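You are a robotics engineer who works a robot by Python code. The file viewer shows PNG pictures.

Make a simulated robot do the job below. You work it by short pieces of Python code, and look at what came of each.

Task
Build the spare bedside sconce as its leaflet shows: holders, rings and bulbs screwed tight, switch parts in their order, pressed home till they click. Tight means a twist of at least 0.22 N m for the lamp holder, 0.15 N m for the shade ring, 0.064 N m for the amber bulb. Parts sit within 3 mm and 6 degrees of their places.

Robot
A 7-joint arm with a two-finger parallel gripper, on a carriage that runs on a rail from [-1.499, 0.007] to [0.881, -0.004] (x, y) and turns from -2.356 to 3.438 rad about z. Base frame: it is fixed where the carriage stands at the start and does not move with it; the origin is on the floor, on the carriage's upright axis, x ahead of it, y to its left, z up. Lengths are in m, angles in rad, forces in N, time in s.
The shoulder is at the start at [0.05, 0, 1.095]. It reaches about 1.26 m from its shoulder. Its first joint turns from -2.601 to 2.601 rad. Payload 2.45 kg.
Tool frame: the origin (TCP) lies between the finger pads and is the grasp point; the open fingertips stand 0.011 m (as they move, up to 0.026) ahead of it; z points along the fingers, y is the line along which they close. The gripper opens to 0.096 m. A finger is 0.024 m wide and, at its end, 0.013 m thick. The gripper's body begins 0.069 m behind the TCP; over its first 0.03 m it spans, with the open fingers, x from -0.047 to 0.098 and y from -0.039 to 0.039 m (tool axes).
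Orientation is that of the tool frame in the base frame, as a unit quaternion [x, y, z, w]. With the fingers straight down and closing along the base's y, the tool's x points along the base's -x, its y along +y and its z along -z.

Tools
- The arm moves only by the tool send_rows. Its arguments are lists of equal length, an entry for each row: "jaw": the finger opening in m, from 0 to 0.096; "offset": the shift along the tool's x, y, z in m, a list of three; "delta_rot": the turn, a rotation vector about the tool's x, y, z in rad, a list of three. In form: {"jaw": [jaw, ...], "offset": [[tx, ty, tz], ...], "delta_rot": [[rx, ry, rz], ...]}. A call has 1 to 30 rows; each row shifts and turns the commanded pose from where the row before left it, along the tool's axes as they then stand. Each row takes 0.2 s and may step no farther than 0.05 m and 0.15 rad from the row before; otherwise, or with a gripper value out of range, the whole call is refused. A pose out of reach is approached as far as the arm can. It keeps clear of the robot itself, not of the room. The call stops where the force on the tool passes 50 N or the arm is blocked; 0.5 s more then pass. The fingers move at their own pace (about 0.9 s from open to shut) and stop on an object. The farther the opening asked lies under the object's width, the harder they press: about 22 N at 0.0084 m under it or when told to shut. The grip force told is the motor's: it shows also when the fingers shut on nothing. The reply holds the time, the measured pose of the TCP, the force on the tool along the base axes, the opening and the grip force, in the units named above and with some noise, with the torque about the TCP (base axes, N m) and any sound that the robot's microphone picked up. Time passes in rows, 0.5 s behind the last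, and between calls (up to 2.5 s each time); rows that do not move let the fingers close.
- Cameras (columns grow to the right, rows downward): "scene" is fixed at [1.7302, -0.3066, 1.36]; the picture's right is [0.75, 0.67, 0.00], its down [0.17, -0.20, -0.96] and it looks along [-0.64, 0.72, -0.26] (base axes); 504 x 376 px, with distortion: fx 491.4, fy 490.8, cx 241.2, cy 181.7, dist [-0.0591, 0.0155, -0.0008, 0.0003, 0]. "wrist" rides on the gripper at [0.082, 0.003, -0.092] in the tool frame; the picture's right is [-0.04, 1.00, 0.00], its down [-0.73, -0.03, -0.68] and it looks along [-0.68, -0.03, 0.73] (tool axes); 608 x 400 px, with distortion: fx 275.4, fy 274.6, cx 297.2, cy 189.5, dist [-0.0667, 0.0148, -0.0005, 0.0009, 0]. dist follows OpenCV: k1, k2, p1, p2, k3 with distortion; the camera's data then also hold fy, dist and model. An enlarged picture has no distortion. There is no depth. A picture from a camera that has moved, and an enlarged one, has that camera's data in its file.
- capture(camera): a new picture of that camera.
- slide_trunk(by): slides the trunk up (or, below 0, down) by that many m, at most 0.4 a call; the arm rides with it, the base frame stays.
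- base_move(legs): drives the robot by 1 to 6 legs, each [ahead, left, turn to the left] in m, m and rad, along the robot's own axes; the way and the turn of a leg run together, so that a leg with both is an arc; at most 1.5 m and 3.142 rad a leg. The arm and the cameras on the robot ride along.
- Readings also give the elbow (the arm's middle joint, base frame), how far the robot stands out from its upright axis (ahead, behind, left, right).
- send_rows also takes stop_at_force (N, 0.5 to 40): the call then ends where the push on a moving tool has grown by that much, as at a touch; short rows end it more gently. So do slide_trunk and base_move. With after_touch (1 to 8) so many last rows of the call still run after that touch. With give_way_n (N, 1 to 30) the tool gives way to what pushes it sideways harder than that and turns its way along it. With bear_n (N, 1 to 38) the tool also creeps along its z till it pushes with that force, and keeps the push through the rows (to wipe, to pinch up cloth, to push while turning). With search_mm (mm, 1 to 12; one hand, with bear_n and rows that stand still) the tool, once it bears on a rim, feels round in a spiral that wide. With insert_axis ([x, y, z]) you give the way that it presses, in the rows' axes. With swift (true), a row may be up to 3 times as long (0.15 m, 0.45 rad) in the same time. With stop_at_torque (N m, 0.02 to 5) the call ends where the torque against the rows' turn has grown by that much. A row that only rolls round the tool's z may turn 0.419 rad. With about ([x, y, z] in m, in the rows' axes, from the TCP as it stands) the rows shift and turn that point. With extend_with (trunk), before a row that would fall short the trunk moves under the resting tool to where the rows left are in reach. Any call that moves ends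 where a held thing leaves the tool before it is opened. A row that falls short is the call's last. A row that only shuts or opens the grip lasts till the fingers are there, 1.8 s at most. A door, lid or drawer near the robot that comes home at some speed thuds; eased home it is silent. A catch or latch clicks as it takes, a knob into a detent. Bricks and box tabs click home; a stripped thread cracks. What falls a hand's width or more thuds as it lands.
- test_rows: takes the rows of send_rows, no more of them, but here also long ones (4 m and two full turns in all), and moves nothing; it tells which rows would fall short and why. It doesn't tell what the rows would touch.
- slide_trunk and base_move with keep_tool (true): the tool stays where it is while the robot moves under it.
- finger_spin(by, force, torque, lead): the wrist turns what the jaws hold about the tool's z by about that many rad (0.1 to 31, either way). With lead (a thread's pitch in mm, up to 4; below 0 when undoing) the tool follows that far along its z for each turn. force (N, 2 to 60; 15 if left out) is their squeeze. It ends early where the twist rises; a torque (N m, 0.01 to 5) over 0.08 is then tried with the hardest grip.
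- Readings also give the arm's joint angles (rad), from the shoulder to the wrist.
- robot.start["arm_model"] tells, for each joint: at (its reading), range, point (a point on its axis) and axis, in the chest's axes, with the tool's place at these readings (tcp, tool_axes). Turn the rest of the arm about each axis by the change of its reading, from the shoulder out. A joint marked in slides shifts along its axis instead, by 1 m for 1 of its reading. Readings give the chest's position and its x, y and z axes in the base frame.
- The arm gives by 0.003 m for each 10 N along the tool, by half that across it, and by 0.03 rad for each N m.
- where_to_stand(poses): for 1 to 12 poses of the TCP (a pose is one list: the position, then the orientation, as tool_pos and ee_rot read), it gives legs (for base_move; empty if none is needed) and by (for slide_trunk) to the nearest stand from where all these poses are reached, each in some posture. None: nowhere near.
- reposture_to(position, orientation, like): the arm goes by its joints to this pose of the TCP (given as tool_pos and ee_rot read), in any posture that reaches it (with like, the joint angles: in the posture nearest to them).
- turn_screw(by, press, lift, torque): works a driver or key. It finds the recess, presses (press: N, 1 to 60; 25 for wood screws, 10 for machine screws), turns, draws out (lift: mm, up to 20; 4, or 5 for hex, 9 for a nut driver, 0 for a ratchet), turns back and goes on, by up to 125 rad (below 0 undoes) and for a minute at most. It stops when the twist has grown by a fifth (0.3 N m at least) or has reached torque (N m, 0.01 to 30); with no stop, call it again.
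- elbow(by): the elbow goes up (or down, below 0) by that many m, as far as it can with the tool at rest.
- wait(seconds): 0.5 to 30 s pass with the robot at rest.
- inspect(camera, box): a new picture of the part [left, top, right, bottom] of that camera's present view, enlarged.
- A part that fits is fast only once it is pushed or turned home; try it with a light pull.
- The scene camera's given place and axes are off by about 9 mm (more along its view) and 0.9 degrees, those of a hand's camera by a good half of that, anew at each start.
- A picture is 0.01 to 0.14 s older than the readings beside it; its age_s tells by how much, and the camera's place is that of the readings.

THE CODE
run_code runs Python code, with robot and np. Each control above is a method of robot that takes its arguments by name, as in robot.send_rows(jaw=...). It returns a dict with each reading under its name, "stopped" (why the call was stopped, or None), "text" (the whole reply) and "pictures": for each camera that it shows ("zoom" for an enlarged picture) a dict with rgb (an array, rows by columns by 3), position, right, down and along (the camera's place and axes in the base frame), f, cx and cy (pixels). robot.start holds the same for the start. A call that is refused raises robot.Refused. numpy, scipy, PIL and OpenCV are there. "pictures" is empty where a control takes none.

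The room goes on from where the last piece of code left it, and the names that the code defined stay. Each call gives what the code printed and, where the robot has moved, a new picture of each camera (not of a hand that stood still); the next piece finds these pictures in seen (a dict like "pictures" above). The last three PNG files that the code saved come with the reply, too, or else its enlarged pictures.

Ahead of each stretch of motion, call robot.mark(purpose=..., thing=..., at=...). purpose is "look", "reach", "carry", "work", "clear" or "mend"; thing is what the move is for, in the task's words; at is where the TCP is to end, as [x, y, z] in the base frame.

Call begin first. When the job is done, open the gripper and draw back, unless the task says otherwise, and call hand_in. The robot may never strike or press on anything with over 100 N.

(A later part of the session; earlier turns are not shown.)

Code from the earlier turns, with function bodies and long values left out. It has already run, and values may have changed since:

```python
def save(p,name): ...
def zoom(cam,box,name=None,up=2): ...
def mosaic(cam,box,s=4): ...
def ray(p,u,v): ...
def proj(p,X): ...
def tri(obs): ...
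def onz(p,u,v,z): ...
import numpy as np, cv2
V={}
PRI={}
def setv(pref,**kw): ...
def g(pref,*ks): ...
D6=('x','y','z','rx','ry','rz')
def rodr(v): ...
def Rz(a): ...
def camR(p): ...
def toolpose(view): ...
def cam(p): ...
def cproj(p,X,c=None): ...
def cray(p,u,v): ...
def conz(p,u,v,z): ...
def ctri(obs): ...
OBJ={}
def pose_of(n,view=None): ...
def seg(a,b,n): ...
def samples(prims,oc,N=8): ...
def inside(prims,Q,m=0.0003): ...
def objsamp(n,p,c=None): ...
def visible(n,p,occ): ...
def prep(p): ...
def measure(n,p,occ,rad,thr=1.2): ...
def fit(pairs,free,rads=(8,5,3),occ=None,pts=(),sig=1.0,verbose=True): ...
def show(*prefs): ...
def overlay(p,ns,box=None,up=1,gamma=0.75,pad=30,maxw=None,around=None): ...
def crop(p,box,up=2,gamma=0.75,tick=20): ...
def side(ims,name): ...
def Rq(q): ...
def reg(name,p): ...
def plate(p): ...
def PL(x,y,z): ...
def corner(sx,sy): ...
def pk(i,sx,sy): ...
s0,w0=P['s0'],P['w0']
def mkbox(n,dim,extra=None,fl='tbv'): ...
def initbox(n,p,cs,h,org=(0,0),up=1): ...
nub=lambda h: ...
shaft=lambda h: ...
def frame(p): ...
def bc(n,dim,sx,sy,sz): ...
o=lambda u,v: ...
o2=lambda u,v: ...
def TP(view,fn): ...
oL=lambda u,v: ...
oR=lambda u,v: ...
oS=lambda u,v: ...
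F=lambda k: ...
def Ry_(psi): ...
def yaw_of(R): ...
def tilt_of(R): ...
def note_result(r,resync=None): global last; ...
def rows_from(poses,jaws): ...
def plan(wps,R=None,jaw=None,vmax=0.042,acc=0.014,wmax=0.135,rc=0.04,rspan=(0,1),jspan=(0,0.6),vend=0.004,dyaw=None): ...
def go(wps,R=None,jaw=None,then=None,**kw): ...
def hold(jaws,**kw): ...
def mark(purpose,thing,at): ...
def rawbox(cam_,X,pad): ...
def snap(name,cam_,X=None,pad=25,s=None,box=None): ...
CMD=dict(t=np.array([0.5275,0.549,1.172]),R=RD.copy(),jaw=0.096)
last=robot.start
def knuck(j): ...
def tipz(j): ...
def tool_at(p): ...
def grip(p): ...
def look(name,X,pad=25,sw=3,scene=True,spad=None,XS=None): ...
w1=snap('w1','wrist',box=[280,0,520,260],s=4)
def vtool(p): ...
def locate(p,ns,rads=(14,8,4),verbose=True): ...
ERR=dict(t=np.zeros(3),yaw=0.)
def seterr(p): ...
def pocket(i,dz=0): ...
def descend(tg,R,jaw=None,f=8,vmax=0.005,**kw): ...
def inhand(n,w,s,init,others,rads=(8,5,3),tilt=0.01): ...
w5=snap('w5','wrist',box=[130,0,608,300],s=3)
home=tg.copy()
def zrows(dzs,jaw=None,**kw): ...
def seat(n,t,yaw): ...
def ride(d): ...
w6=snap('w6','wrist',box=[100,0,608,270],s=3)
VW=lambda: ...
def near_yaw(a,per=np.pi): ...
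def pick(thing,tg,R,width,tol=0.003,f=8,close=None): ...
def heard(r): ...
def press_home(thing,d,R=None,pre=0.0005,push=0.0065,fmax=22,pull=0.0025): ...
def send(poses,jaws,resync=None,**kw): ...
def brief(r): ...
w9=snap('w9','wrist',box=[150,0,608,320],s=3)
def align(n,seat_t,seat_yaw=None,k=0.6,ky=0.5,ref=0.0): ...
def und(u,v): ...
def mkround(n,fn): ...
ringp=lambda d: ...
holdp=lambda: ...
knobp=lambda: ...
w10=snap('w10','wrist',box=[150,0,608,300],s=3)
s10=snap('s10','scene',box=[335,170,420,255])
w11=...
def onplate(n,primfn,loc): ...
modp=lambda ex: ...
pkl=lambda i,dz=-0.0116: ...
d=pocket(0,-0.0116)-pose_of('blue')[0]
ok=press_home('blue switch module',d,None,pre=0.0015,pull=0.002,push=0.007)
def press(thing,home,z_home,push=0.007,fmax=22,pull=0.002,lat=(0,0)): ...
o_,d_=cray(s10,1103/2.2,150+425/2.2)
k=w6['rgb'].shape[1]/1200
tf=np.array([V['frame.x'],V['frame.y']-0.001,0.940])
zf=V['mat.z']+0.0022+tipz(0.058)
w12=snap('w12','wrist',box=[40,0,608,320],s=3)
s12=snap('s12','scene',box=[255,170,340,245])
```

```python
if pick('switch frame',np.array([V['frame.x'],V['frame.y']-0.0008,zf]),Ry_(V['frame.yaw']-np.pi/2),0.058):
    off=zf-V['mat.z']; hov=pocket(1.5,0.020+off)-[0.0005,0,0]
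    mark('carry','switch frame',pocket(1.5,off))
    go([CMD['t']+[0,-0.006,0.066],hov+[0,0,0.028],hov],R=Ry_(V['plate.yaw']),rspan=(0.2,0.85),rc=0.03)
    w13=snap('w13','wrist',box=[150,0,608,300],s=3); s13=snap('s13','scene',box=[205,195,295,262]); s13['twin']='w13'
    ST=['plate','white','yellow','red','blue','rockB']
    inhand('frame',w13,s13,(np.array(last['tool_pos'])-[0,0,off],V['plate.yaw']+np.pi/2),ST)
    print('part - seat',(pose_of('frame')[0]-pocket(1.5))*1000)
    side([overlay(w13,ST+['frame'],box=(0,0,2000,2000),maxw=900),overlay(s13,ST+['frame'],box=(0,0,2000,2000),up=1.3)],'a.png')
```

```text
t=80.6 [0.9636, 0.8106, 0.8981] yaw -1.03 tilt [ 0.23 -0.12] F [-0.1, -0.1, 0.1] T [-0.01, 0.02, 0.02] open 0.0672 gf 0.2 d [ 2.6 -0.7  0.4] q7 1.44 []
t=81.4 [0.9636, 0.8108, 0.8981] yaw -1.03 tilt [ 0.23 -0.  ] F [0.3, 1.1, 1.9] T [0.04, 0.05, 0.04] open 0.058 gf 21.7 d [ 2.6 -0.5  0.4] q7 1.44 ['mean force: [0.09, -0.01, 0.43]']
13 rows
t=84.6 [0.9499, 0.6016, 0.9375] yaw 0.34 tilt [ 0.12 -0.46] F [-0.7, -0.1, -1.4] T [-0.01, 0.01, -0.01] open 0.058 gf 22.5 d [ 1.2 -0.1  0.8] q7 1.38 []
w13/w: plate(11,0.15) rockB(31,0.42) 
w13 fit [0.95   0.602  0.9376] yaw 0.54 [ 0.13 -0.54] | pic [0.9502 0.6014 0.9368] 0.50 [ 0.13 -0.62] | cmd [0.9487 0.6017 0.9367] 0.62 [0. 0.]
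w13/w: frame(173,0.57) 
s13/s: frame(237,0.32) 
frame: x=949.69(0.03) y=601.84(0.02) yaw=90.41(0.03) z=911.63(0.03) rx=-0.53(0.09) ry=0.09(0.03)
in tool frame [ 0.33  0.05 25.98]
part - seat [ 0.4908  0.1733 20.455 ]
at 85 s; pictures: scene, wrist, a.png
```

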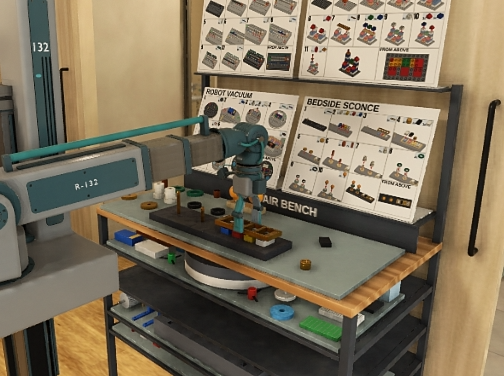

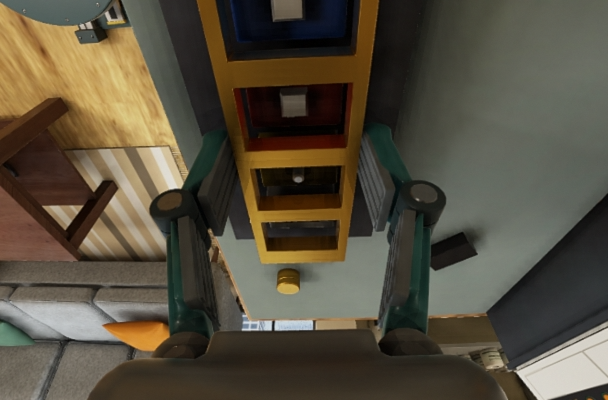

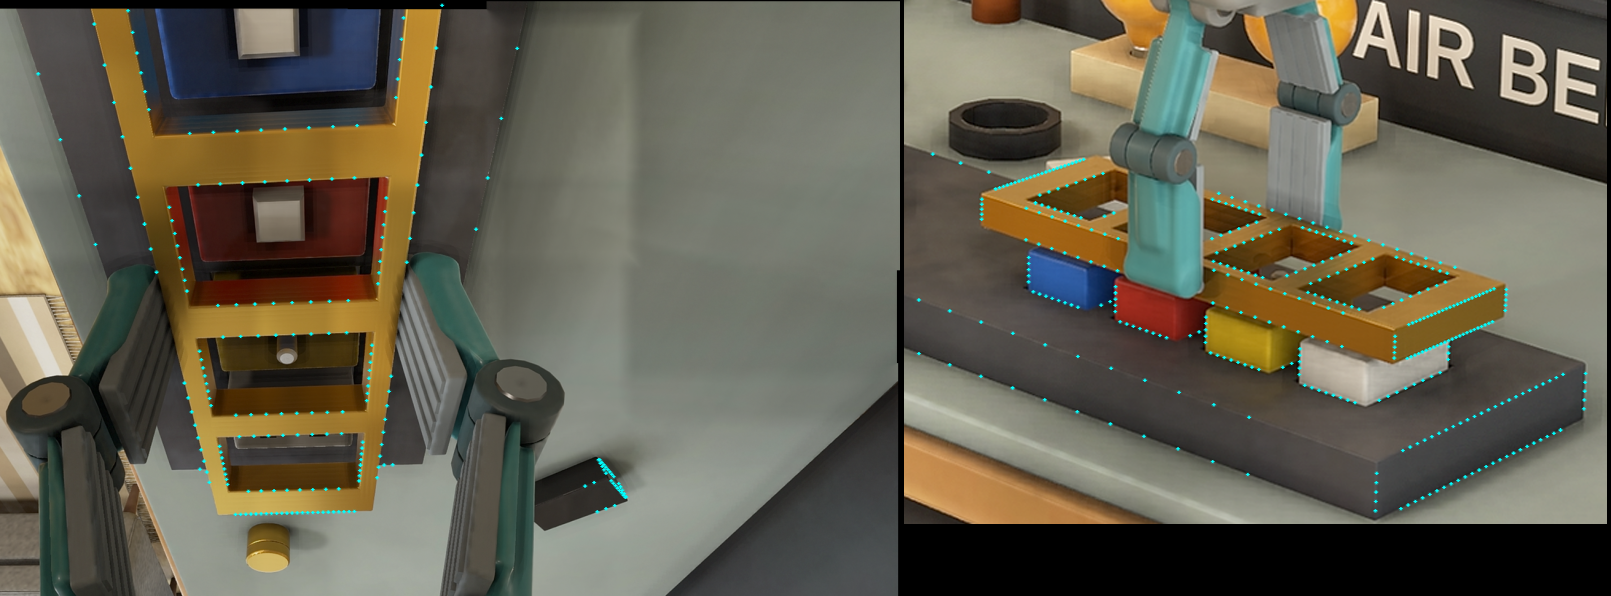

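```python
def press_home(thing,d,R=None,pre=0.0025,push=0.007,fmax=22,pull=0.002,maxgap=0.0062,f=7):
    global home,z_home
    home=CMD['t']+d; z_home=last['tool_pos'][2]+d[2]
    mark('carry',thing,home)
    r=descend(home+[0,0,pre],CMD['R'] if R is None else R,f=f,vmax=0.004)
    gap=r['tool_pos'][2]-z_home; print('gap to seat mm %.1f'%(gap*1000))
    if gap>maxgap: print('CAUGHT HIGH'); return False
    return press(thing,home,z_home,push,fmax,pull)
seterr(w13)
d,Rn=align('frame',pocket(1.5),V['plate.yaw']+np.pi/2,k=0.5,ky=1.0); print(d*1000)
ok=press_home('switch frame',d,Rn); print(ok)
```

```text
err mm [1.27 0.38 0.9 ] yaw -0.07
[ -0.5114  -0.2933 -20.4541]
t=86.1 [0.9481, 0.6008, 0.9212] yaw 0.92 tilt [0.57 0.35] F [0.0, 0.0, 0.6] T [0.0, -0.13, 0.04] open 0.058 gf 22.1 d [-0.1 -0.6  2.4] q7 1.37 []
gap to seat mm 4.2
t=87.1 [0.9492, 0.6002, 0.9176] yaw 0.92 tilt [0.46 0.35] F [0.3, 1.5, 17.0] T [-0.02, -0.04, -0.03] open 0.058 gf 22.4 d [ 1.  -1.2  8.3] q7 1.37 ['heard: snap']
gap to seat mm 0.6
t=88.0 [0.9492, 0.6002, 0.9174] yaw 0.80 tilt [0.34 0.46] F [-0.4, -0.7, -2.2] T [0.26, 0.0, 0.0] open 0.058 gf 22.4 d [ 1.  -1.2 -0.9] q7 1.37 ['mean force: [-0.3, -0.82, -1.59]']
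gap to seat mm 0.4
True
at 88 s; pictures: scene, wrist
```

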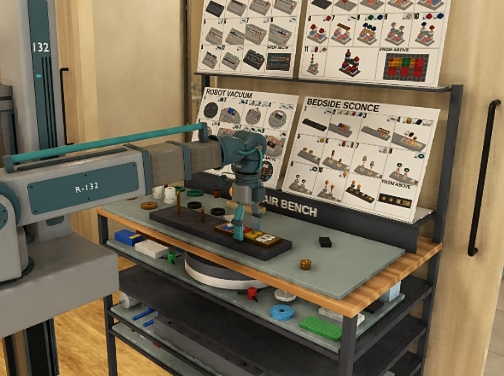

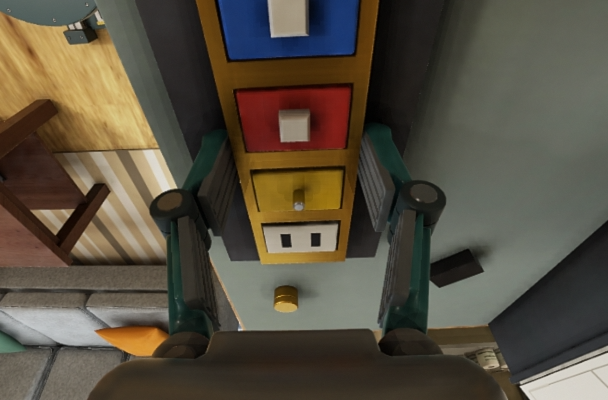

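```python
def frameprims():
    a,b,h,wa,wb,pp=g('frd','a','b','h','wa','wb','p')
    return [('box',0,0,b,a,0,h,'tbvLn')]
onplate('frameS',frameprims,pkl(1.5,0))
setv('kn',r=0.011,h=0.0165); setv('knob',x=1.1436,y=0.5853)
knobp=lambda:[('cyl',0,0,V['kn.r'],0,V['kn.h'],'tbvs')]; mkround('knob',knobp)
for p in (w5,w9,w11,w13): p['occ']=['grip']
fit([(p,['knob']) for p in (s0,w0,w1,w5,w9,w11,w13)],['knob.','kn.'],rads=(8,5,3)); show('knob','kn')
side([overlay(p,['knob'],maxw=330) for p in (s0,w1,w5,w13)],'a.png')
mark('clear','switch frame',CMD['t']+[0,0,0.04])
hold([0.074])
zk=V['mat.z']+0.004+tipz(0.022)
tk=np.array([V['knob.x'],V['knob.y'],0.940])
mark('reach','brass knob',[tk[0],tk[1],zk])
go([CMD['t']+[0,0,0.048],tk+[-0.01,0,0.025],tk],R=Ry_(V['plate.yaw']),jaw=0.042,jspan=(0.2,1),rc=0.03)
```

```text
s0/s: knob(48,0.35) 
w0/w: knob(48,0.23) 
w1/w: knob(48,0.48) 
w5/w: knob(48,0.33) 
w9/w: knob(48,0.31) 
w11/w: knob(48,0.33) 
w13/w: knob(48,0.74) 
knob: x=1144.93(0.07) y=584.89(0.04)
kn: r=12.28(0.03) h=17.09(0.07)
t=88.8 [0.9494, 0.6014, 0.9182] yaw 0.80 tilt [-0.11 -0.  ] F [-0.2, 0.8, -0.8] T [-0.05, 0.01, -0.01] open 0.0738 gf 0.0 d [ 1.2  0.  -0.1] q7 1.37 ['mean force: [-0.3, 0.11, -0.86]']
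12 rows
t=91.7 [1.1448, 0.5828, 0.9411] yaw 0.46 tilt [ 0.12 -0.23] F [0.7, -0.9, -0.7] T [-0.02, 0.03, 0.0] open 0.0417 gf 0.1 d [-0.1 -2.1  1.1] q7 1.08 []
at 92 s; pictures: scene, wrist, a.png
```

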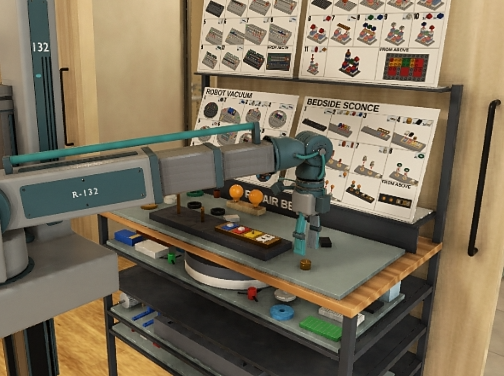

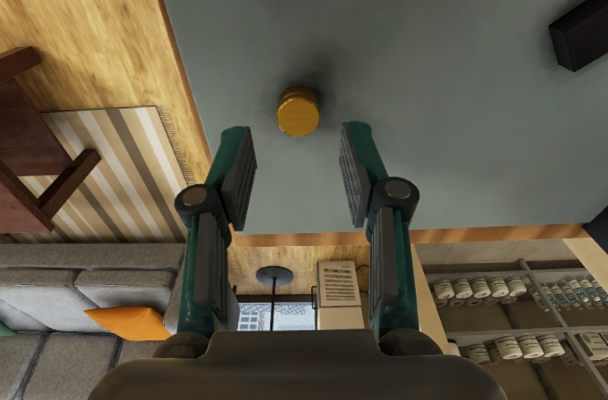

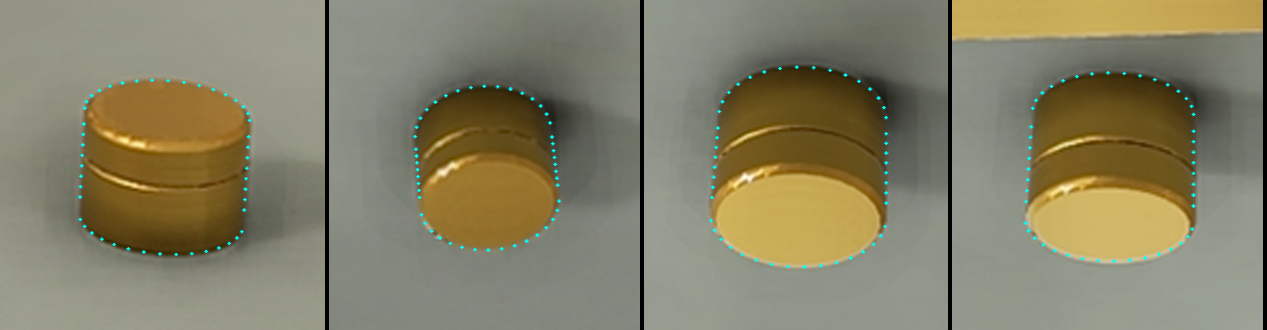

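```python
w14=snap('w14','wrist',box=[220,0,608,200],s=3); s14=snap('s14','scene',box=[210,205,325,280]); s14['twin']='w14'
for p in (w14,s14): p['occ']=['grip']
fit([(s14,['knob'])],['knob.'],rads=(3,3)); show('knob')
locate(w14,['knob','rockB']); seterr(w14)
setv('frame',x=V['frame.x'],y=V['frame.y'],z=pocket(1.5)[2],yaw=V['plate.yaw']+np.pi/2,rx=0,ry=0); V['frame.x'],V['frame.y']=pocket(1.5)[:2]
fit([(s14,['frame'])],['frame.z','frame.ry'],rads=(3,3)); print('frame over plate mm',(V['frame.z']-pocket(1.5)[2])*1000,np.degrees(V['frame.ry']))
if pick('brass knob',np.array([V['knob.x'],V['knob.y'],zk]),Ry_(V['plate.yaw']),0.0248):
    off=zk-V['mat.z']; hov=pocket(2,0.014+0.0095+0.006+off)-[0.0008,0,0]
    mark('carry','brass knob',pocket(2,0.0145+off))
    go([CMD['t']+[0,0,0.072],hov+[0,0,0.024],hov],rc=0.03)
    w15=snap('w15','wrist',box=[150,0,608,300],s=3); s15=snap('s15','scene',box=[205,195,295,262]); s15['twin']='w15'
    ST=['plate','white','yellow','red','blue','frameS','rockB']
    inhand('knob',w15,s15,(np.array(last['tool_pos'])-[0,0,off],0),ST,tilt=0.005)
    print('part - seat',(pose_of('knob')[0]-pocket(2,0.014))*1000)
    side([overlay(w15,ST+['knob'],box=(0,0,2000,2000),maxw=900),overlay(s15,ST+['knob'],box=(0,0,2000,2000),up=1.3)],'a.png')
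```

```text
s14/s: knob(48,0.22) 
knob: x=1145.37(0.13) y=584.42(0.18)
w14/w: knob(48,0.56) rockB(34,0.45) 
w14 fit [1.1451 0.5838 0.9423] yaw 0.66 [ 0.2 -0.4] | pic [1.1456 0.5846 0.9419] 0.54 [ 0.05 -0.17] | cmd [1.1449 0.5849 0.94  ] 0.62 [-0.  0.]
err mm [ 0.18 -1.08  2.32] yaw 0.05
s14/s: frame(270,0.43) 
frame over plate mm 0.6155655389155079 0.07797245428729743
t=94.0 [1.1471, 0.585, 0.9009] yaw 0.46 tilt [ 0.23 -0.23] F [-0.3, -0.2, -0.2] T [0.01, 0.0, 0.04] open 0.0417 gf 0.1 d [ 1.9 -0.5  1.1] q7 1.08 []
t=95.0 [1.1471, 0.585, 0.9008] yaw 0.46 tilt [ 0.23 -0.23] F [-0.2, -0.2, -0.4] T [-0.01, 0.0, 0.0] open 0.0246 gf 22.1 d [ 1.9 -0.5  1. ] q7 1.08 ['mean force: [0.01, -0.15, -0.28]']
13 rows
t=98.1 [0.9678, 0.601, 0.9516] yaw 0.46 tilt [ 0.23 -0.23] F [0.5, 0.3, -0.1] T [0.02, 0.02, -0.03] open 0.0246 gf 22.0 d [-0.5 -0.9  0.6] q7 1.35 []
w15/w: plate(31,1.74) white(7,1.39) yellow(14,0.80) red(84,0.65) frameS(38,1.13) rockB(63,0.32) 
w15 fit [0.9692 0.6018 0.9509] yaw 0.54 [ 0.09 -0.01] | pic [0.9692 0.6015 0.9518] 0.53 [ 0.11 -0.18] | cmd [0.9683 0.6019 0.951 ] 0.57 [-0.  0.]
w15/w: knob(24,0.52) 
s15/s: knob(20,0.17) 
knob: x=967.65(0.10) y=601.99(0.07) z=922.35(0.12) yaw=-0.37(1.70) rx=0.11(0.28) ry=-0.05(0.28)
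in tool frame [ 1.58  0.23 28.51]
part - seat [-1.4895  0.111  17.1743]
at 98 s; pictures: scene, wrist, a.png
```

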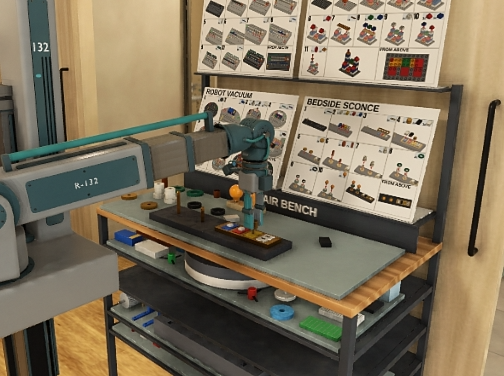

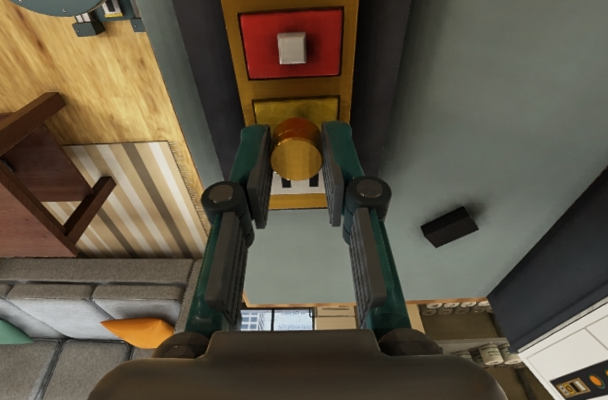

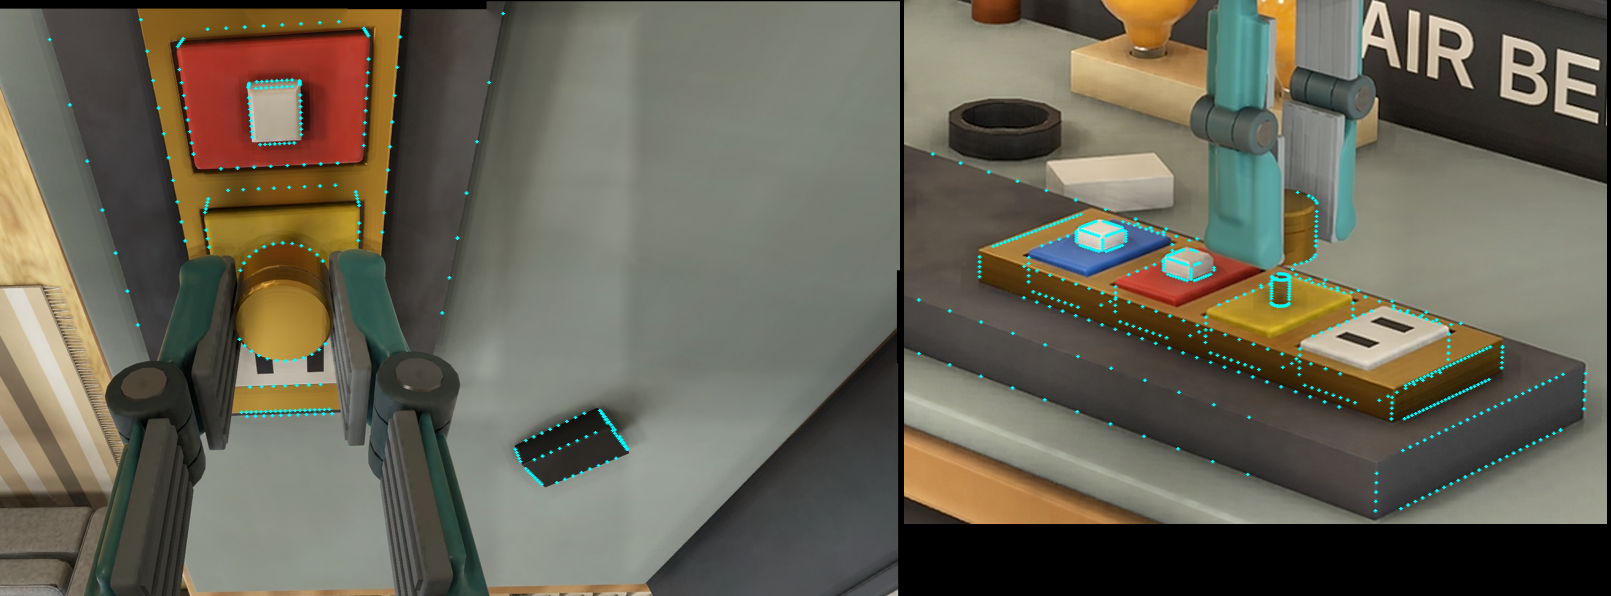

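```python
def frameprims():
    a,b,h=g('frd','a','b','h'); return [('box',0,0,b,a,0,V['fs.h'],'tbvL')]
setv('fs',dx=0,dy=0,h=0.0118)
onplate('frameS',frameprims,lambda:np.array(pkl(1.5,0)())+[V['fs.dx'],V['fs.dy'],0])
modp=lambda ex:(lambda:[('box',0,0,V['mod.a'],V['mod.b'],V['mod.h']-0.002,V['mod.h'],'ts')]+(ex(V['mod.h']) if ex else []))
for n,i,ex in [('white',3,None),('yellow',2,shaft),('red',1,nub),('blue',0,nub)]:
    setv('o'+n,dx=(0,0.0006),dy=(0,0.0006),dz=(0,0.0004))
    onplate(n,modp(ex),lambda i=i,n=n:np.array(pkl(i)())+g('o'+n,'dx','dy','dz'))
def plate(p):
    t,R=pose_of('plate'); a,b,h,sT,sS,sr,hT,hS,sy=g('plate','a','b','h','sT','sS','sr','hT','hS','sy')
    return t,R,[('box',0,0,a,b,0,h,'tbvL'),('cyl',sT,sy,sr,h,h+hT-0.012,'bv'),('cyl',sS,sy,sr,h,h+hS-0.012,'bv')]
OBJ['plateK']=OBJ['plate']; OBJ['plate']=plate
MS=['plate','white','yellow','red','blue','frameS']
for k in D6: PRI['v_w15.'+k]=(0,0.001 if len(k)==1 else 0.002)
fit([(s14,MS),(s15,MS+['knob']),(w15,MS+['rockB','knob'])],['fs.','owhite.','oyellow.','ored.','oblue.','v_w15.','knob.'],rads=(5,3,3))
show('fs','owhite','oyellow','ored','oblue','knob'); vtool(w15)
def top_of(n): 
    t,R,_=OBJ[n](None); return t+[0,0,V['mod.h']]
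print('part - seat',(pose_of('knob')[0]-top_of('yellow'))*1000)
side([overlay(w15,MS+['knob'],box=(150,0,800,720),up=1.1),overlay(s15,MS+['knob'],box=(130,100,440,330),up=2.6)],'a.png')
```

```text
s14/s: plate(93,0.38) white(16,0.03) yellow(79,0.51) red(73,0.49) blue(74,0.35) frameS(159,0.36) 
s15/s: plate(96,0.26) white(16,0.04) yellow(79,0.31) red(55,0.40) blue(75,0.40) frameS(152,0.37) knob(19,0.14) 
w15/w: plate(26,0.72) white(7,0.04) yellow(6,0.56) red(71,0.54) frameS(38,0.43) rockB(63,0.28) knob(24,0.38) 
fs: dx=-0.09(0.06) dy=-0.01(0.07) h=11.90(0.05)
owhite: dx=-0.23(0.12) dy=0.10(0.27) dz=-0.04(0.09)
oyellow: dx=-0.18(0.11) dy=0.04(0.10) dz=0.19(0.08)
ored: dx=-0.45(0.10) dy=0.06(0.07) dz=0.54(0.07)
oblue: dx=-0.30(0.36) dy=0.02(0.39) dz=0.17(0.20)
knob: x=967.57(0.13) y=602.06(0.10) z=922.36(0.14) yaw=0.00(1.72) rx=0.11(0.28) ry=-0.01(0.28)
w15 fit [0.9687 0.602  0.9513] yaw 0.51 [ 0.22 -0.22] | pic [0.9692 0.6015 0.9518] 0.53 [ 0.11 -0.18] | cmd [0.9683 0.6019 0.951 ] 0.57 [-0.  0.]
part - seat [-1.3917  0.145  17.1373]
at 98 s; pictures: a.png
```

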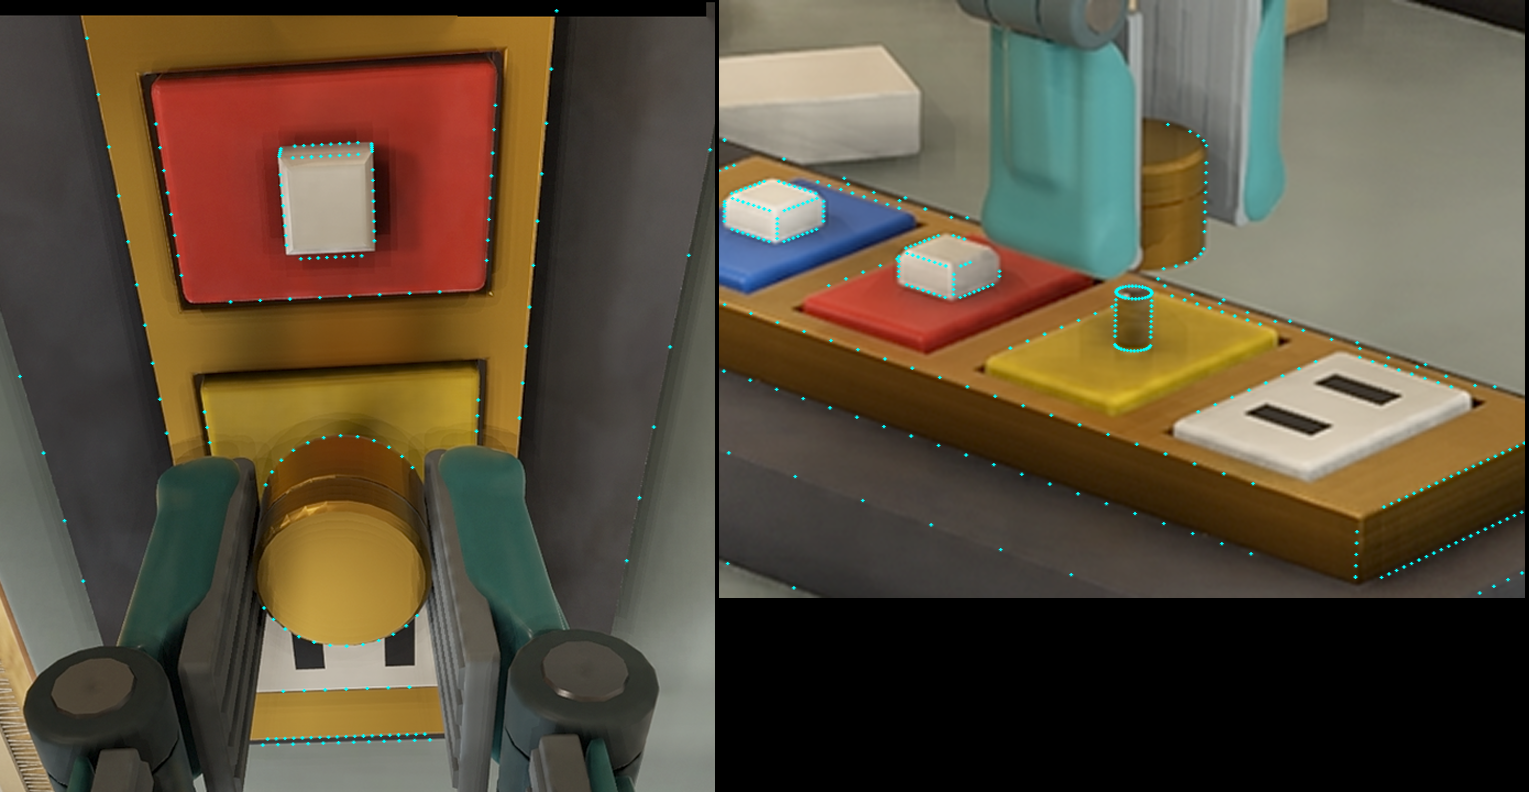

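```python
seterr(w15)
d=top_of('yellow')+[0,0,0.0005]-pose_of('knob')[0]; print(d*1000)
ok=press_home('brass knob',d,None,pre=0.002,maxgap=0.0055); print(ok)
```

```text
err mm [0.4  0.09 0.27] yaw -0.06
[  1.3917  -0.145  -16.6373]
t=99.4 [0.9718, 0.6017, 0.9381] yaw 0.46 tilt [ 0.23 -0.23] F [0.8, 0.0, 0.0] T [-0.01, 0.03, 0.01] open 0.0246 gf 22.3 d [ 2.1 -0.   1.8] q7 1.35 []
gap to seat mm 3.1
t=100.4 [0.971, 0.6002, 0.9346] yaw 0.57 tilt [ 0.23 -0.23] F [0.5, -0.3, 14.0] T [-0.04, 0.02, 0.01] open 0.0246 gf 22.1 d [ 1.3 -1.5  7.3] q7 1.35 ['heard: snap']
gap to seat mm -0.4
t=101.4 [0.9711, 0.6004, 0.9347] yaw 0.46 tilt [ 0.   -0.34] F [-1.1, -1.0, -5.0] T [0.0, 0.04, 0.04] open 0.0246 gf 22.0 d [ 1.4 -1.3 -1.6] q7 1.35 ['mean force: [-1.4, -1.49, -4.54]']
gap to seat mm -0.3
True
at 101 s; pictures: scene, wrist
```

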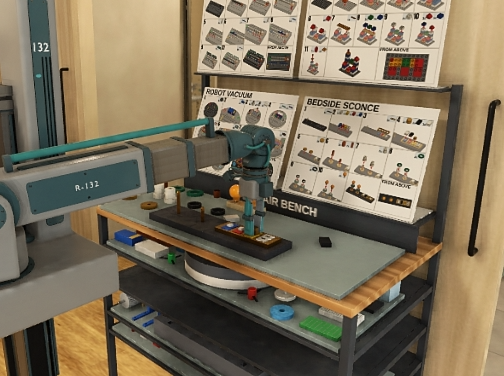

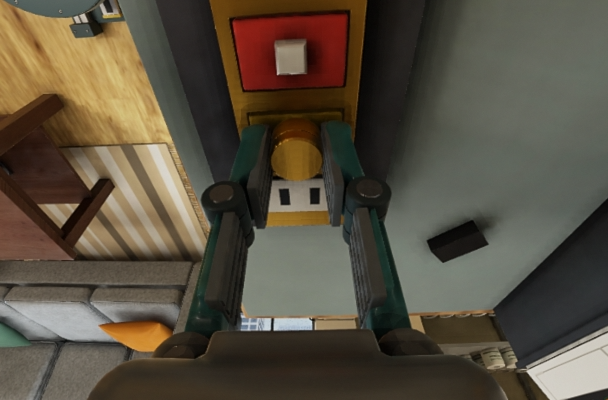

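```python
onplate('knob',knobp,lambda:np.array(pkl(2,0.0145)()))
MS=['plate','white','yellow','red','blue','frameS','knob']
mark('clear','brass knob',CMD['t']+[0,0,0.04])
hold([0.042])
zr=V['mat.z']+0.003+tipz(0.043)
t_=np.array([V['rockB.x'],V['rockB.y'],0.930])
mark('reach','black rocker',[t_[0],t_[1],zr])
go([CMD['t']+[0,0,0.045],t_+[-0.005,-0.005,0.035],t_],R=Ry_(V['rockB.yaw']),jaw=0.062,rspan=(0.12,0.85),jspan=(0.2,1),rc=0.03)
w16=snap('w16','wrist',box=[150,0,608,300],s=3); s16=snap('s16','scene',box=[220,200,345,262]); s16['twin']='w16'
for p in (w16,s16): p['occ']=['grip']
fit([(s16,['rockB'])],['rockB.'],rads=(4,3)); show('rockB')
locate(w16,['rockB']); seterr(w16)
side([overlay(w16,['rockB'],maxw=400),overlay(s16,MS+['rockB'],box=(0,0,2000,2000),up=1.3)],'a.png')
```

```text
t=103.0 [0.9712, 0.6005, 0.9346] yaw 0.46 tilt [ 0.23 -0.23] F [-0.7, 0.3, -0.3] T [-0.01, -0.01, 0.02] open 0.0417 gf 0.1 d [ 1.5 -1.2 -1.7] q7 1.35 ['mean force: [0.05, 0.08, 0.7]']
13 rows
t=106.0 [1.0996, 0.7406, 0.9302] yaw 41.22 tilt [0. 0.] F [0.3, 0.4, 0.0] T [0.02, -0.02, 0.0] open 0.0616 gf 0.1 d [ 0.3 -0.5  0.2] q7 0.51 []
s16/s: rockB(57,0.25) 
rockB: x=1099.08(0.20) y=741.35(0.26) yaw=41.15(0.32)
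w16/w: rockB(50,0.29) 
w16 fit [1.0988 0.7407 0.9313] yaw 41.36 [ 0.05 -0.11] | pic [1.0993 0.7411 0.9303] 41.43 [ 0.03 -0.15] | cmd [1.0993 0.7411 0.93  ] 41.23 [-0.  0.]
err mm [-0.52 -0.46  1.28] yaw 0.13
at 106 s; pictures: scene, wrist, a.png
```

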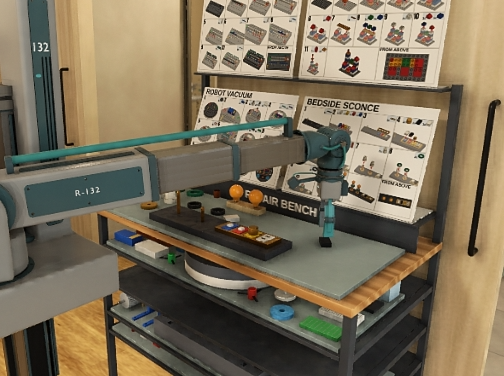

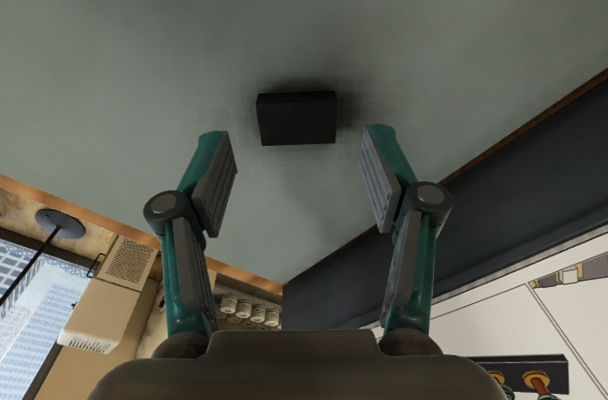

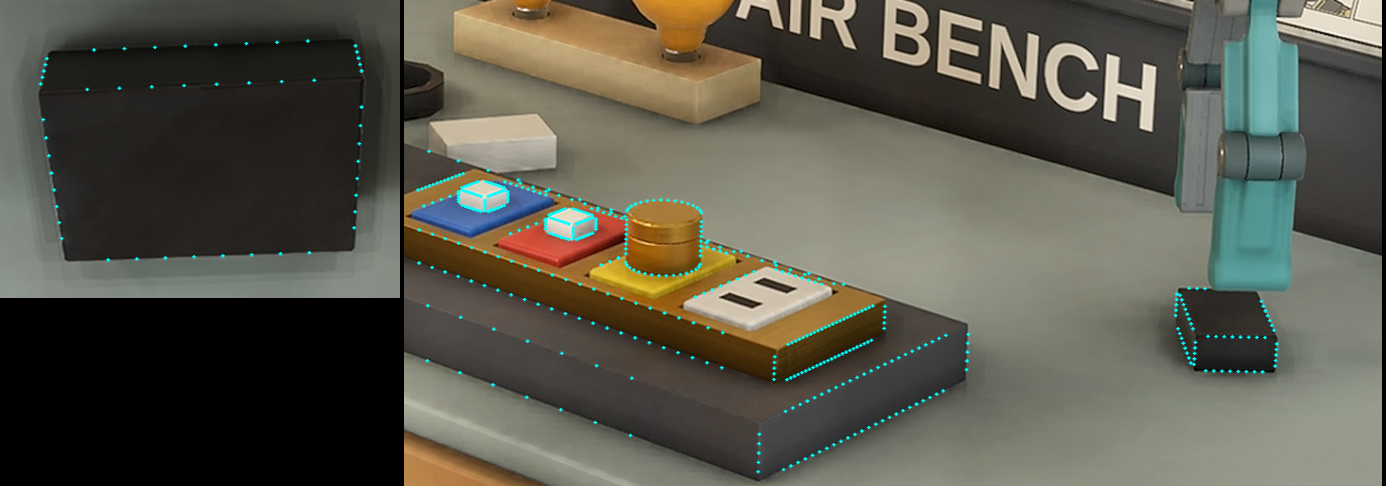

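```python
ERR['t']=np.array([0.0002,-0.0003,0.0008])
if pick('black rocker',np.array([V['rockB.x'],V['rockB.y'],zr]),Ry_(V['rockB.yaw']),0.043):
    off=zr-V['mat.z']; hov=pocket(1,0.026+off)-[0.0003,0,0]
    mark('carry','black rocker',pocket(1,0.0145+off))
    go([CMD['t']+[0,0,0.072],hov+[0,0,0.03],hov],R=Ry_(V['plate.yaw']),rspan=(0.1,0.85),rc=0.028)
    w17=snap('w17','wrist',box=[150,0,608,300],s=3); s17=snap('s17','scene',box=[205,195,295,262]); s17['twin']='w17'
    inhand('rockB',w17,s17,(np.array(last['tool_pos'])-[0,0,off],V['plate.yaw']),MS,tilt=0.006)
    print('part - seat',(pose_of('rockB')[0]-top_of('red'))*1000)
    side([overlay(w17,MS+['rockB'],box=(100,0,850,800),up=0.9),overlay(s17,MS+['rockB'],box=(50,60,440,330),up=2.2)],'a.png')
```

```text
t=108.1 [1.0999, 0.7388, 0.9003] yaw 41.22 tilt [0. 0.] F [-0.3, -1.2, -0.3] T [0.04, 0.0, 0.01] open 0.0616 gf 0.1 d [ 1.  -2.8  0.9] q7 0.51 []
t=108.8 [1.0999, 0.7388, 0.9002] yaw 40.71 tilt [ 0.04 -0.11] F [-0.4, 0.6, 0.1] T [-0.03, -0.01, 0.0] open 0.0434 gf 21.5 d [ 1.  -2.8  0.8] q7 0.52 ['mean force: [0.02, 0.24, -0.08]']
14 rows
t=112.1 [0.9301, 0.6009, 0.9432] yaw 0.57 tilt [ 0.12 -0.34] F [-0.6, -0.9, -0.3] T [-0.03, -0.01, -0.01] open 0.0434 gf 21.5 d [ 1.2 -0.6 -2.4] q7 1.41 []
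w17/w: plate(15,0.55) white(24,0.91) yellow(14,0.39) red(2,0.27) blue(74,0.84) frameS(54,0.70) knob(37,0.75) 
w17 fit [0.9298 0.6017 0.9445] yaw 0.61 [ 0.15 -0.27] | pic [0.9297 0.6021 0.9465] 0.62 [ 0.13 -0.22] | cmd [0.9289 0.6015 0.9456] 0.62 [-0.  0.]
w17/w: rockB(33,0.57) 
s17/s: rockB(36,0.39) 
rockB: x=929.55(0.08) y=601.33(0.08) yaw=1.29(0.26) z=917.63(0.10) rx=-0.33(0.26) ry=-0.03(0.24)
in tool frame [ 0.33 -0.22 26.89]
part - seat [ 0.7534 -0.172  12.0637]
at 112 s; pictures: scene, wrist, a.png
```

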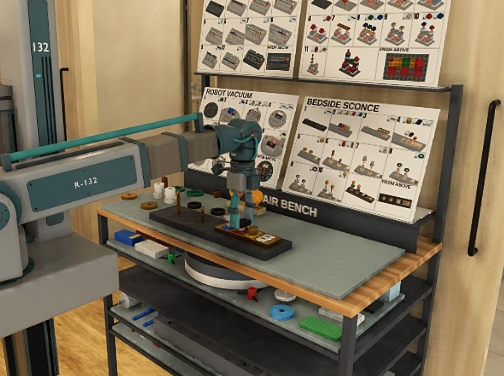

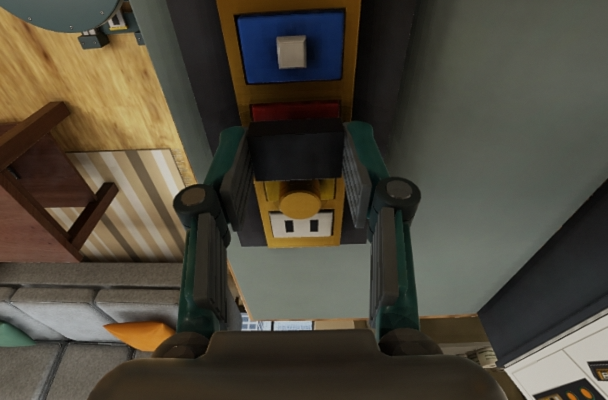

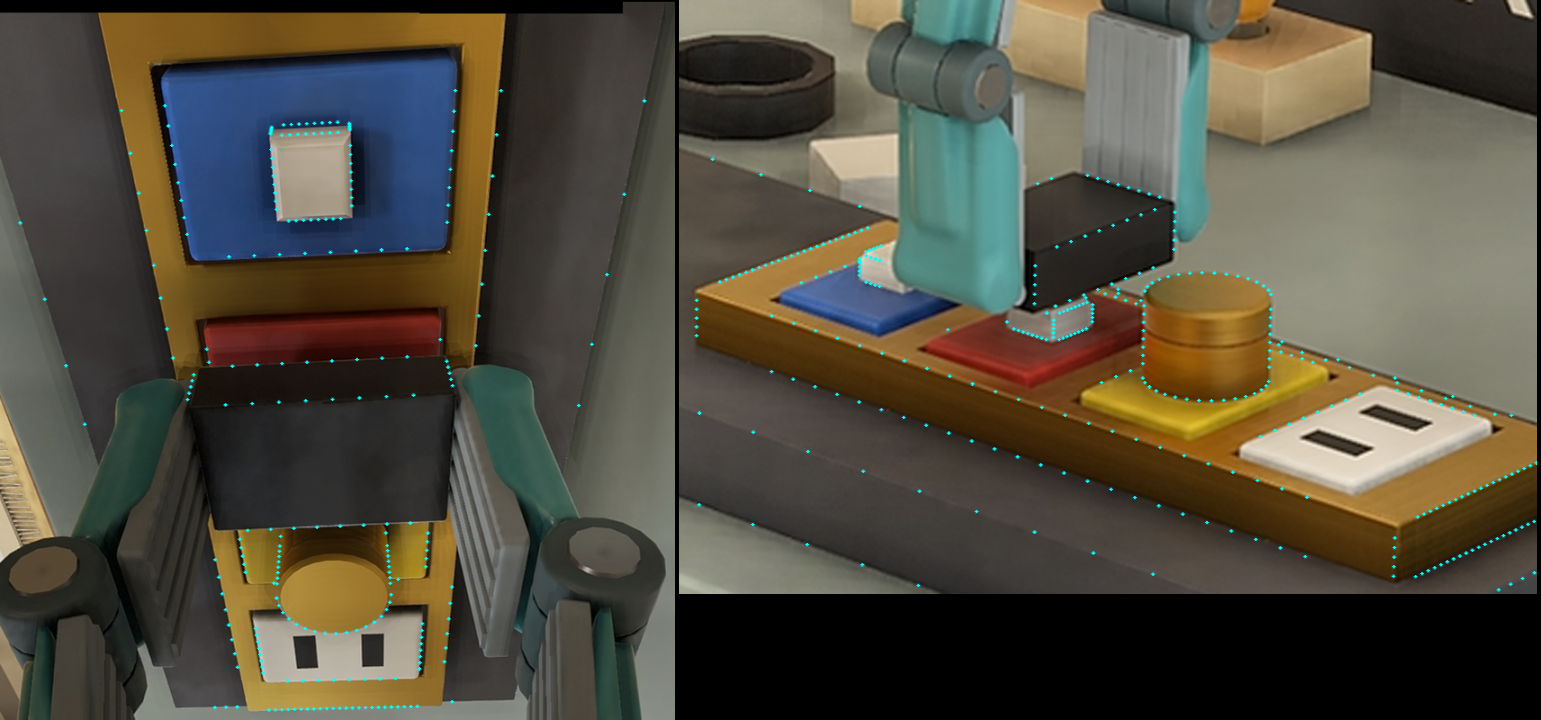

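```python
seterr(w17)
d,Rn=align('rockB',top_of('red')+[0.0002,0,0],V['plate.yaw'],k=0.,ky=0.6); print(d*1000)
last['tool_pos'][2]=0.9445
ok=press_home('black rocker',d,Rn,pre=0.002,maxgap=0.0048); print(ok)
```

```text
err mm [ 0.86  0.23 -1.06] yaw -0.00
[ -0.551    0.1702 -12.0637]
t=113.3 [0.9293, 0.6015, 0.9347] yaw 0.11 tilt [ 0.11 -0.34] F [0.5, -0.5, -0.6] T [0.03, 0.02, 0.0] open 0.0434 gf 21.9 d [ 0.9 -0.1 -0.8] q7 1.42 []
gap to seat mm 2.3
t=114.4 [0.9293, 0.6009, 0.9326] yaw 0.11 tilt [0.11 0.23] F [-1.6, 1.4, 17.3] T [0.11, 0.04, -0.02] open 0.0434 gf 22.5 d [ 0.9 -0.7  6.1] q7 1.42 ['heard: snap']
gap to seat mm 0.2
t=115.3 [0.9294, 0.601, 0.9328] yaw 0.11 tilt [0. 0.] F [-1.7, 2.0, -4.4] T [0.17, 0.09, 0.0] open 0.0434 gf 21.8 d [ 1.  -0.6 -2.7] q7 1.42 ['mean force: [-2.21, 1.82, -3.63]']
gap to seat mm 0.4
True
at 115 s; pictures: scene, wrist
```

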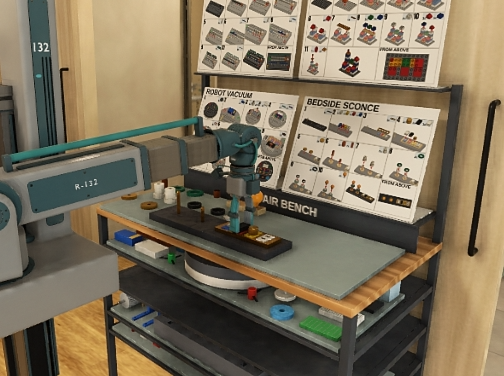

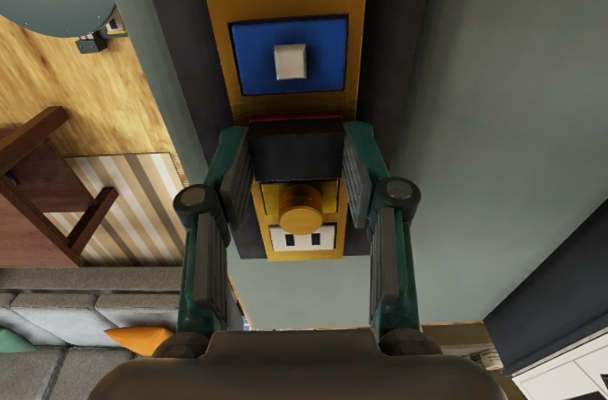

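```python
rockp=lambda:[('box',0,0,V['rock.a'],V['rock.b'],0,V['rock.h'],'tbv')]
onplate('rockB',rockp,pkl(1,0.0145)); onplate('red',modp(None),pkl(1)); onplate('yellow',modp(None),pkl(2)); MS.append('rockB')
mark('clear','black rocker',CMD['t']+[0,0,0.04])
hold([0.057])
t_=np.array([V['rockW.x'],V['rockW.y'],0.932])
mark('reach','white rocker',[t_[0],t_[1],zr])
go([CMD['t']+[0,0,0.042],t_+[0.003,0,0.036],t_],R=Ry_(V['rockW.yaw']),rspan=(0.15,0.85),rc=0.028)
w18=snap('w18','wrist',box=[0,0,608,300],s=3); s18=snap('s18','scene',box=[170,180,285,255]); s18['twin']='w18'
for p in (w18,s18): p['occ']=['grip']
fit([(s18,['rockW'])],['rockW.'],rads=(4,3),occ=['plate']); show('rockW')
locate(w18,['rockW']+MS); seterr(w18)
side([overlay(w18,['rockW']+MS,box=(0,0,2000,2000),maxw=900),overlay(s18,MS+['rockW'],box=(0,0,2000,2000),up=1.0)],'a.png')
```

```text
t=116.3 [0.9295, 0.6009, 0.9329] yaw 0.11 tilt [-0.11  0.11] F [0.4, -0.3, -0.1] T [-0.05, -0.01, -0.02] open 0.0575 gf 0.0 d [ 1.1 -0.7 -2.6] q7 1.42 ['mean force: [-0.46, 0.04, -0.07]']
13 rows
t=119.3 [0.8001, 0.7031, 0.9313] yaw -31.80 tilt [ 0.3 -0.2] F [0.2, 1.3, 0.2] T [0.01, -0.03, 0.0] open 0.0575 gf 0.1 d [ 1.8 -0.7 -0.7] q7 2.18 []
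s18/s: rockW(47,0.13) 
rockW: x=797.85(0.28) y=704.35(0.25) yaw=-31.87(0.77)
w18/w: rockW(50,0.38) plate(50,0.35) blue(71,0.35) frameS(66,1.11) rockB(37,0.47) 
w18 fit [0.7989 0.7041 0.9315] yaw -31.78 [ 0.22 -0.38] | pic [0.7992 0.7051 0.9315] -31.76 [ 0.21 -0.23] | cmd [0.7983 0.7038 0.932 ] -32.04 [0. 0.]
err mm [ 0.62  0.29 -0.45] yaw 0.25
at 119 s; pictures: scene, wrist, a.png
```

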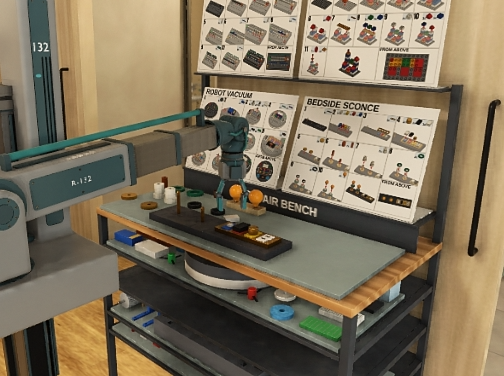

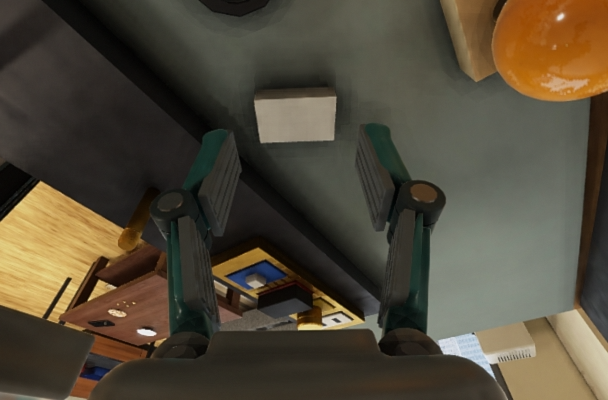

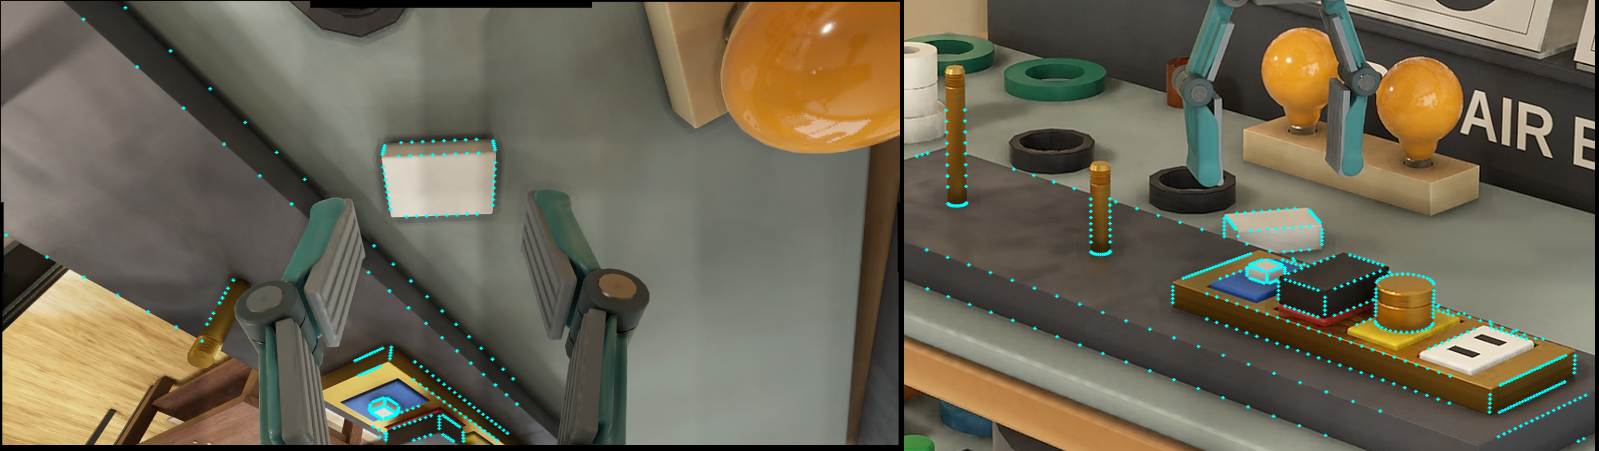

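```python
if pick('white rocker',np.array([V['rockW.x'],V['rockW.y'],zr]),Ry_(V['rockW.yaw']),0.043):
    off=zr-V['mat.z']; hov=pocket(0,0.027+off)-[0.0006,0,0]
    mark('carry','white rocker',pocket(0,0.0145+off))
    go([CMD['t']+[0,0,0.068],hov+[0,0,0.024],hov],R=Ry_(V['plate.yaw']),rspan=(0.15,0.85),rc=0.028)
    w19=snap('w19','wrist',box=[150,0,480,300],s=3); s19=snap('s19','scene',box=[200,195,290,262]); s19['twin']='w19'
    inhand('rockW',w19,s19,(np.array(last['tool_pos'])-[0,0,off],V['plate.yaw']),MS,tilt=0.006)
    print('part - seat',(pose_of('rockW')[0]-top_of('blue'))*1000)
    side([overlay(w19,MS+['rockW'],box=(100,0,850,800),up=0.8),overlay(s19,MS+['rockW'],box=(50,60,440,330),up=2.0)],'a.png')
```

```text
t=121.2 [0.7988, 0.7041, 0.9003] yaw -31.80 tilt [ 0.3 -0.2] F [-0.5, -0.8, -0.1] T [-0.01, 0.0, -0.06] open 0.0575 gf 0.1 d [ 1.6  0.  -0.3] q7 2.18 []
t=121.9 [0.7988, 0.7041, 0.9003] yaw -32.41 tilt [ 0.38 -0.35] F [0.0, -0.1, 0.6] T [-0.03, -0.01, 0.0] open 0.0433 gf 21.7 d [ 1.6  0.  -0.3] q7 2.19 ['mean force: [0.29, -0.16, -0.05]']
12 rows
t=124.9 [0.8888, 0.5986, 0.9456] yaw 0.34 tilt [0.34 0.  ] F [-0.6, -0.5, 0.5] T [-0.01, 0.01, 0.03] open 0.0433 gf 22.4 d [ 0.  -2.4 -1. ] q7 1.48 []
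w19/w: plate(14,0.46) white(24,0.56) yellow(18,0.59) blue(3,1.72) frameS(111,0.65) knob(47,0.63) rockB(34,0.95) 
w19 fit [0.889  0.6005 0.9458] yaw 0.33 [ 0.19 -0.02] | pic [0.8891 0.6008 0.9455] 0.43 [ 0.2  -0.06] | cmd [0.8888 0.601  0.9466] 0.62 [-0.  0.]
w19/w: rockW(36,0.46) 
s19/s: rockW(36,1.03) 
rockW: x=888.59(0.09) y=598.96(0.08) yaw=1.07(0.27) z=918.39(0.10) rx=0.29(0.27) ry=-0.19(0.24)
in tool frame [ 0.5  -1.57 27.42]
part - seat [-0.468  -2.0792 13.1951]
at 125 s; pictures: scene, wrist, a.png
```

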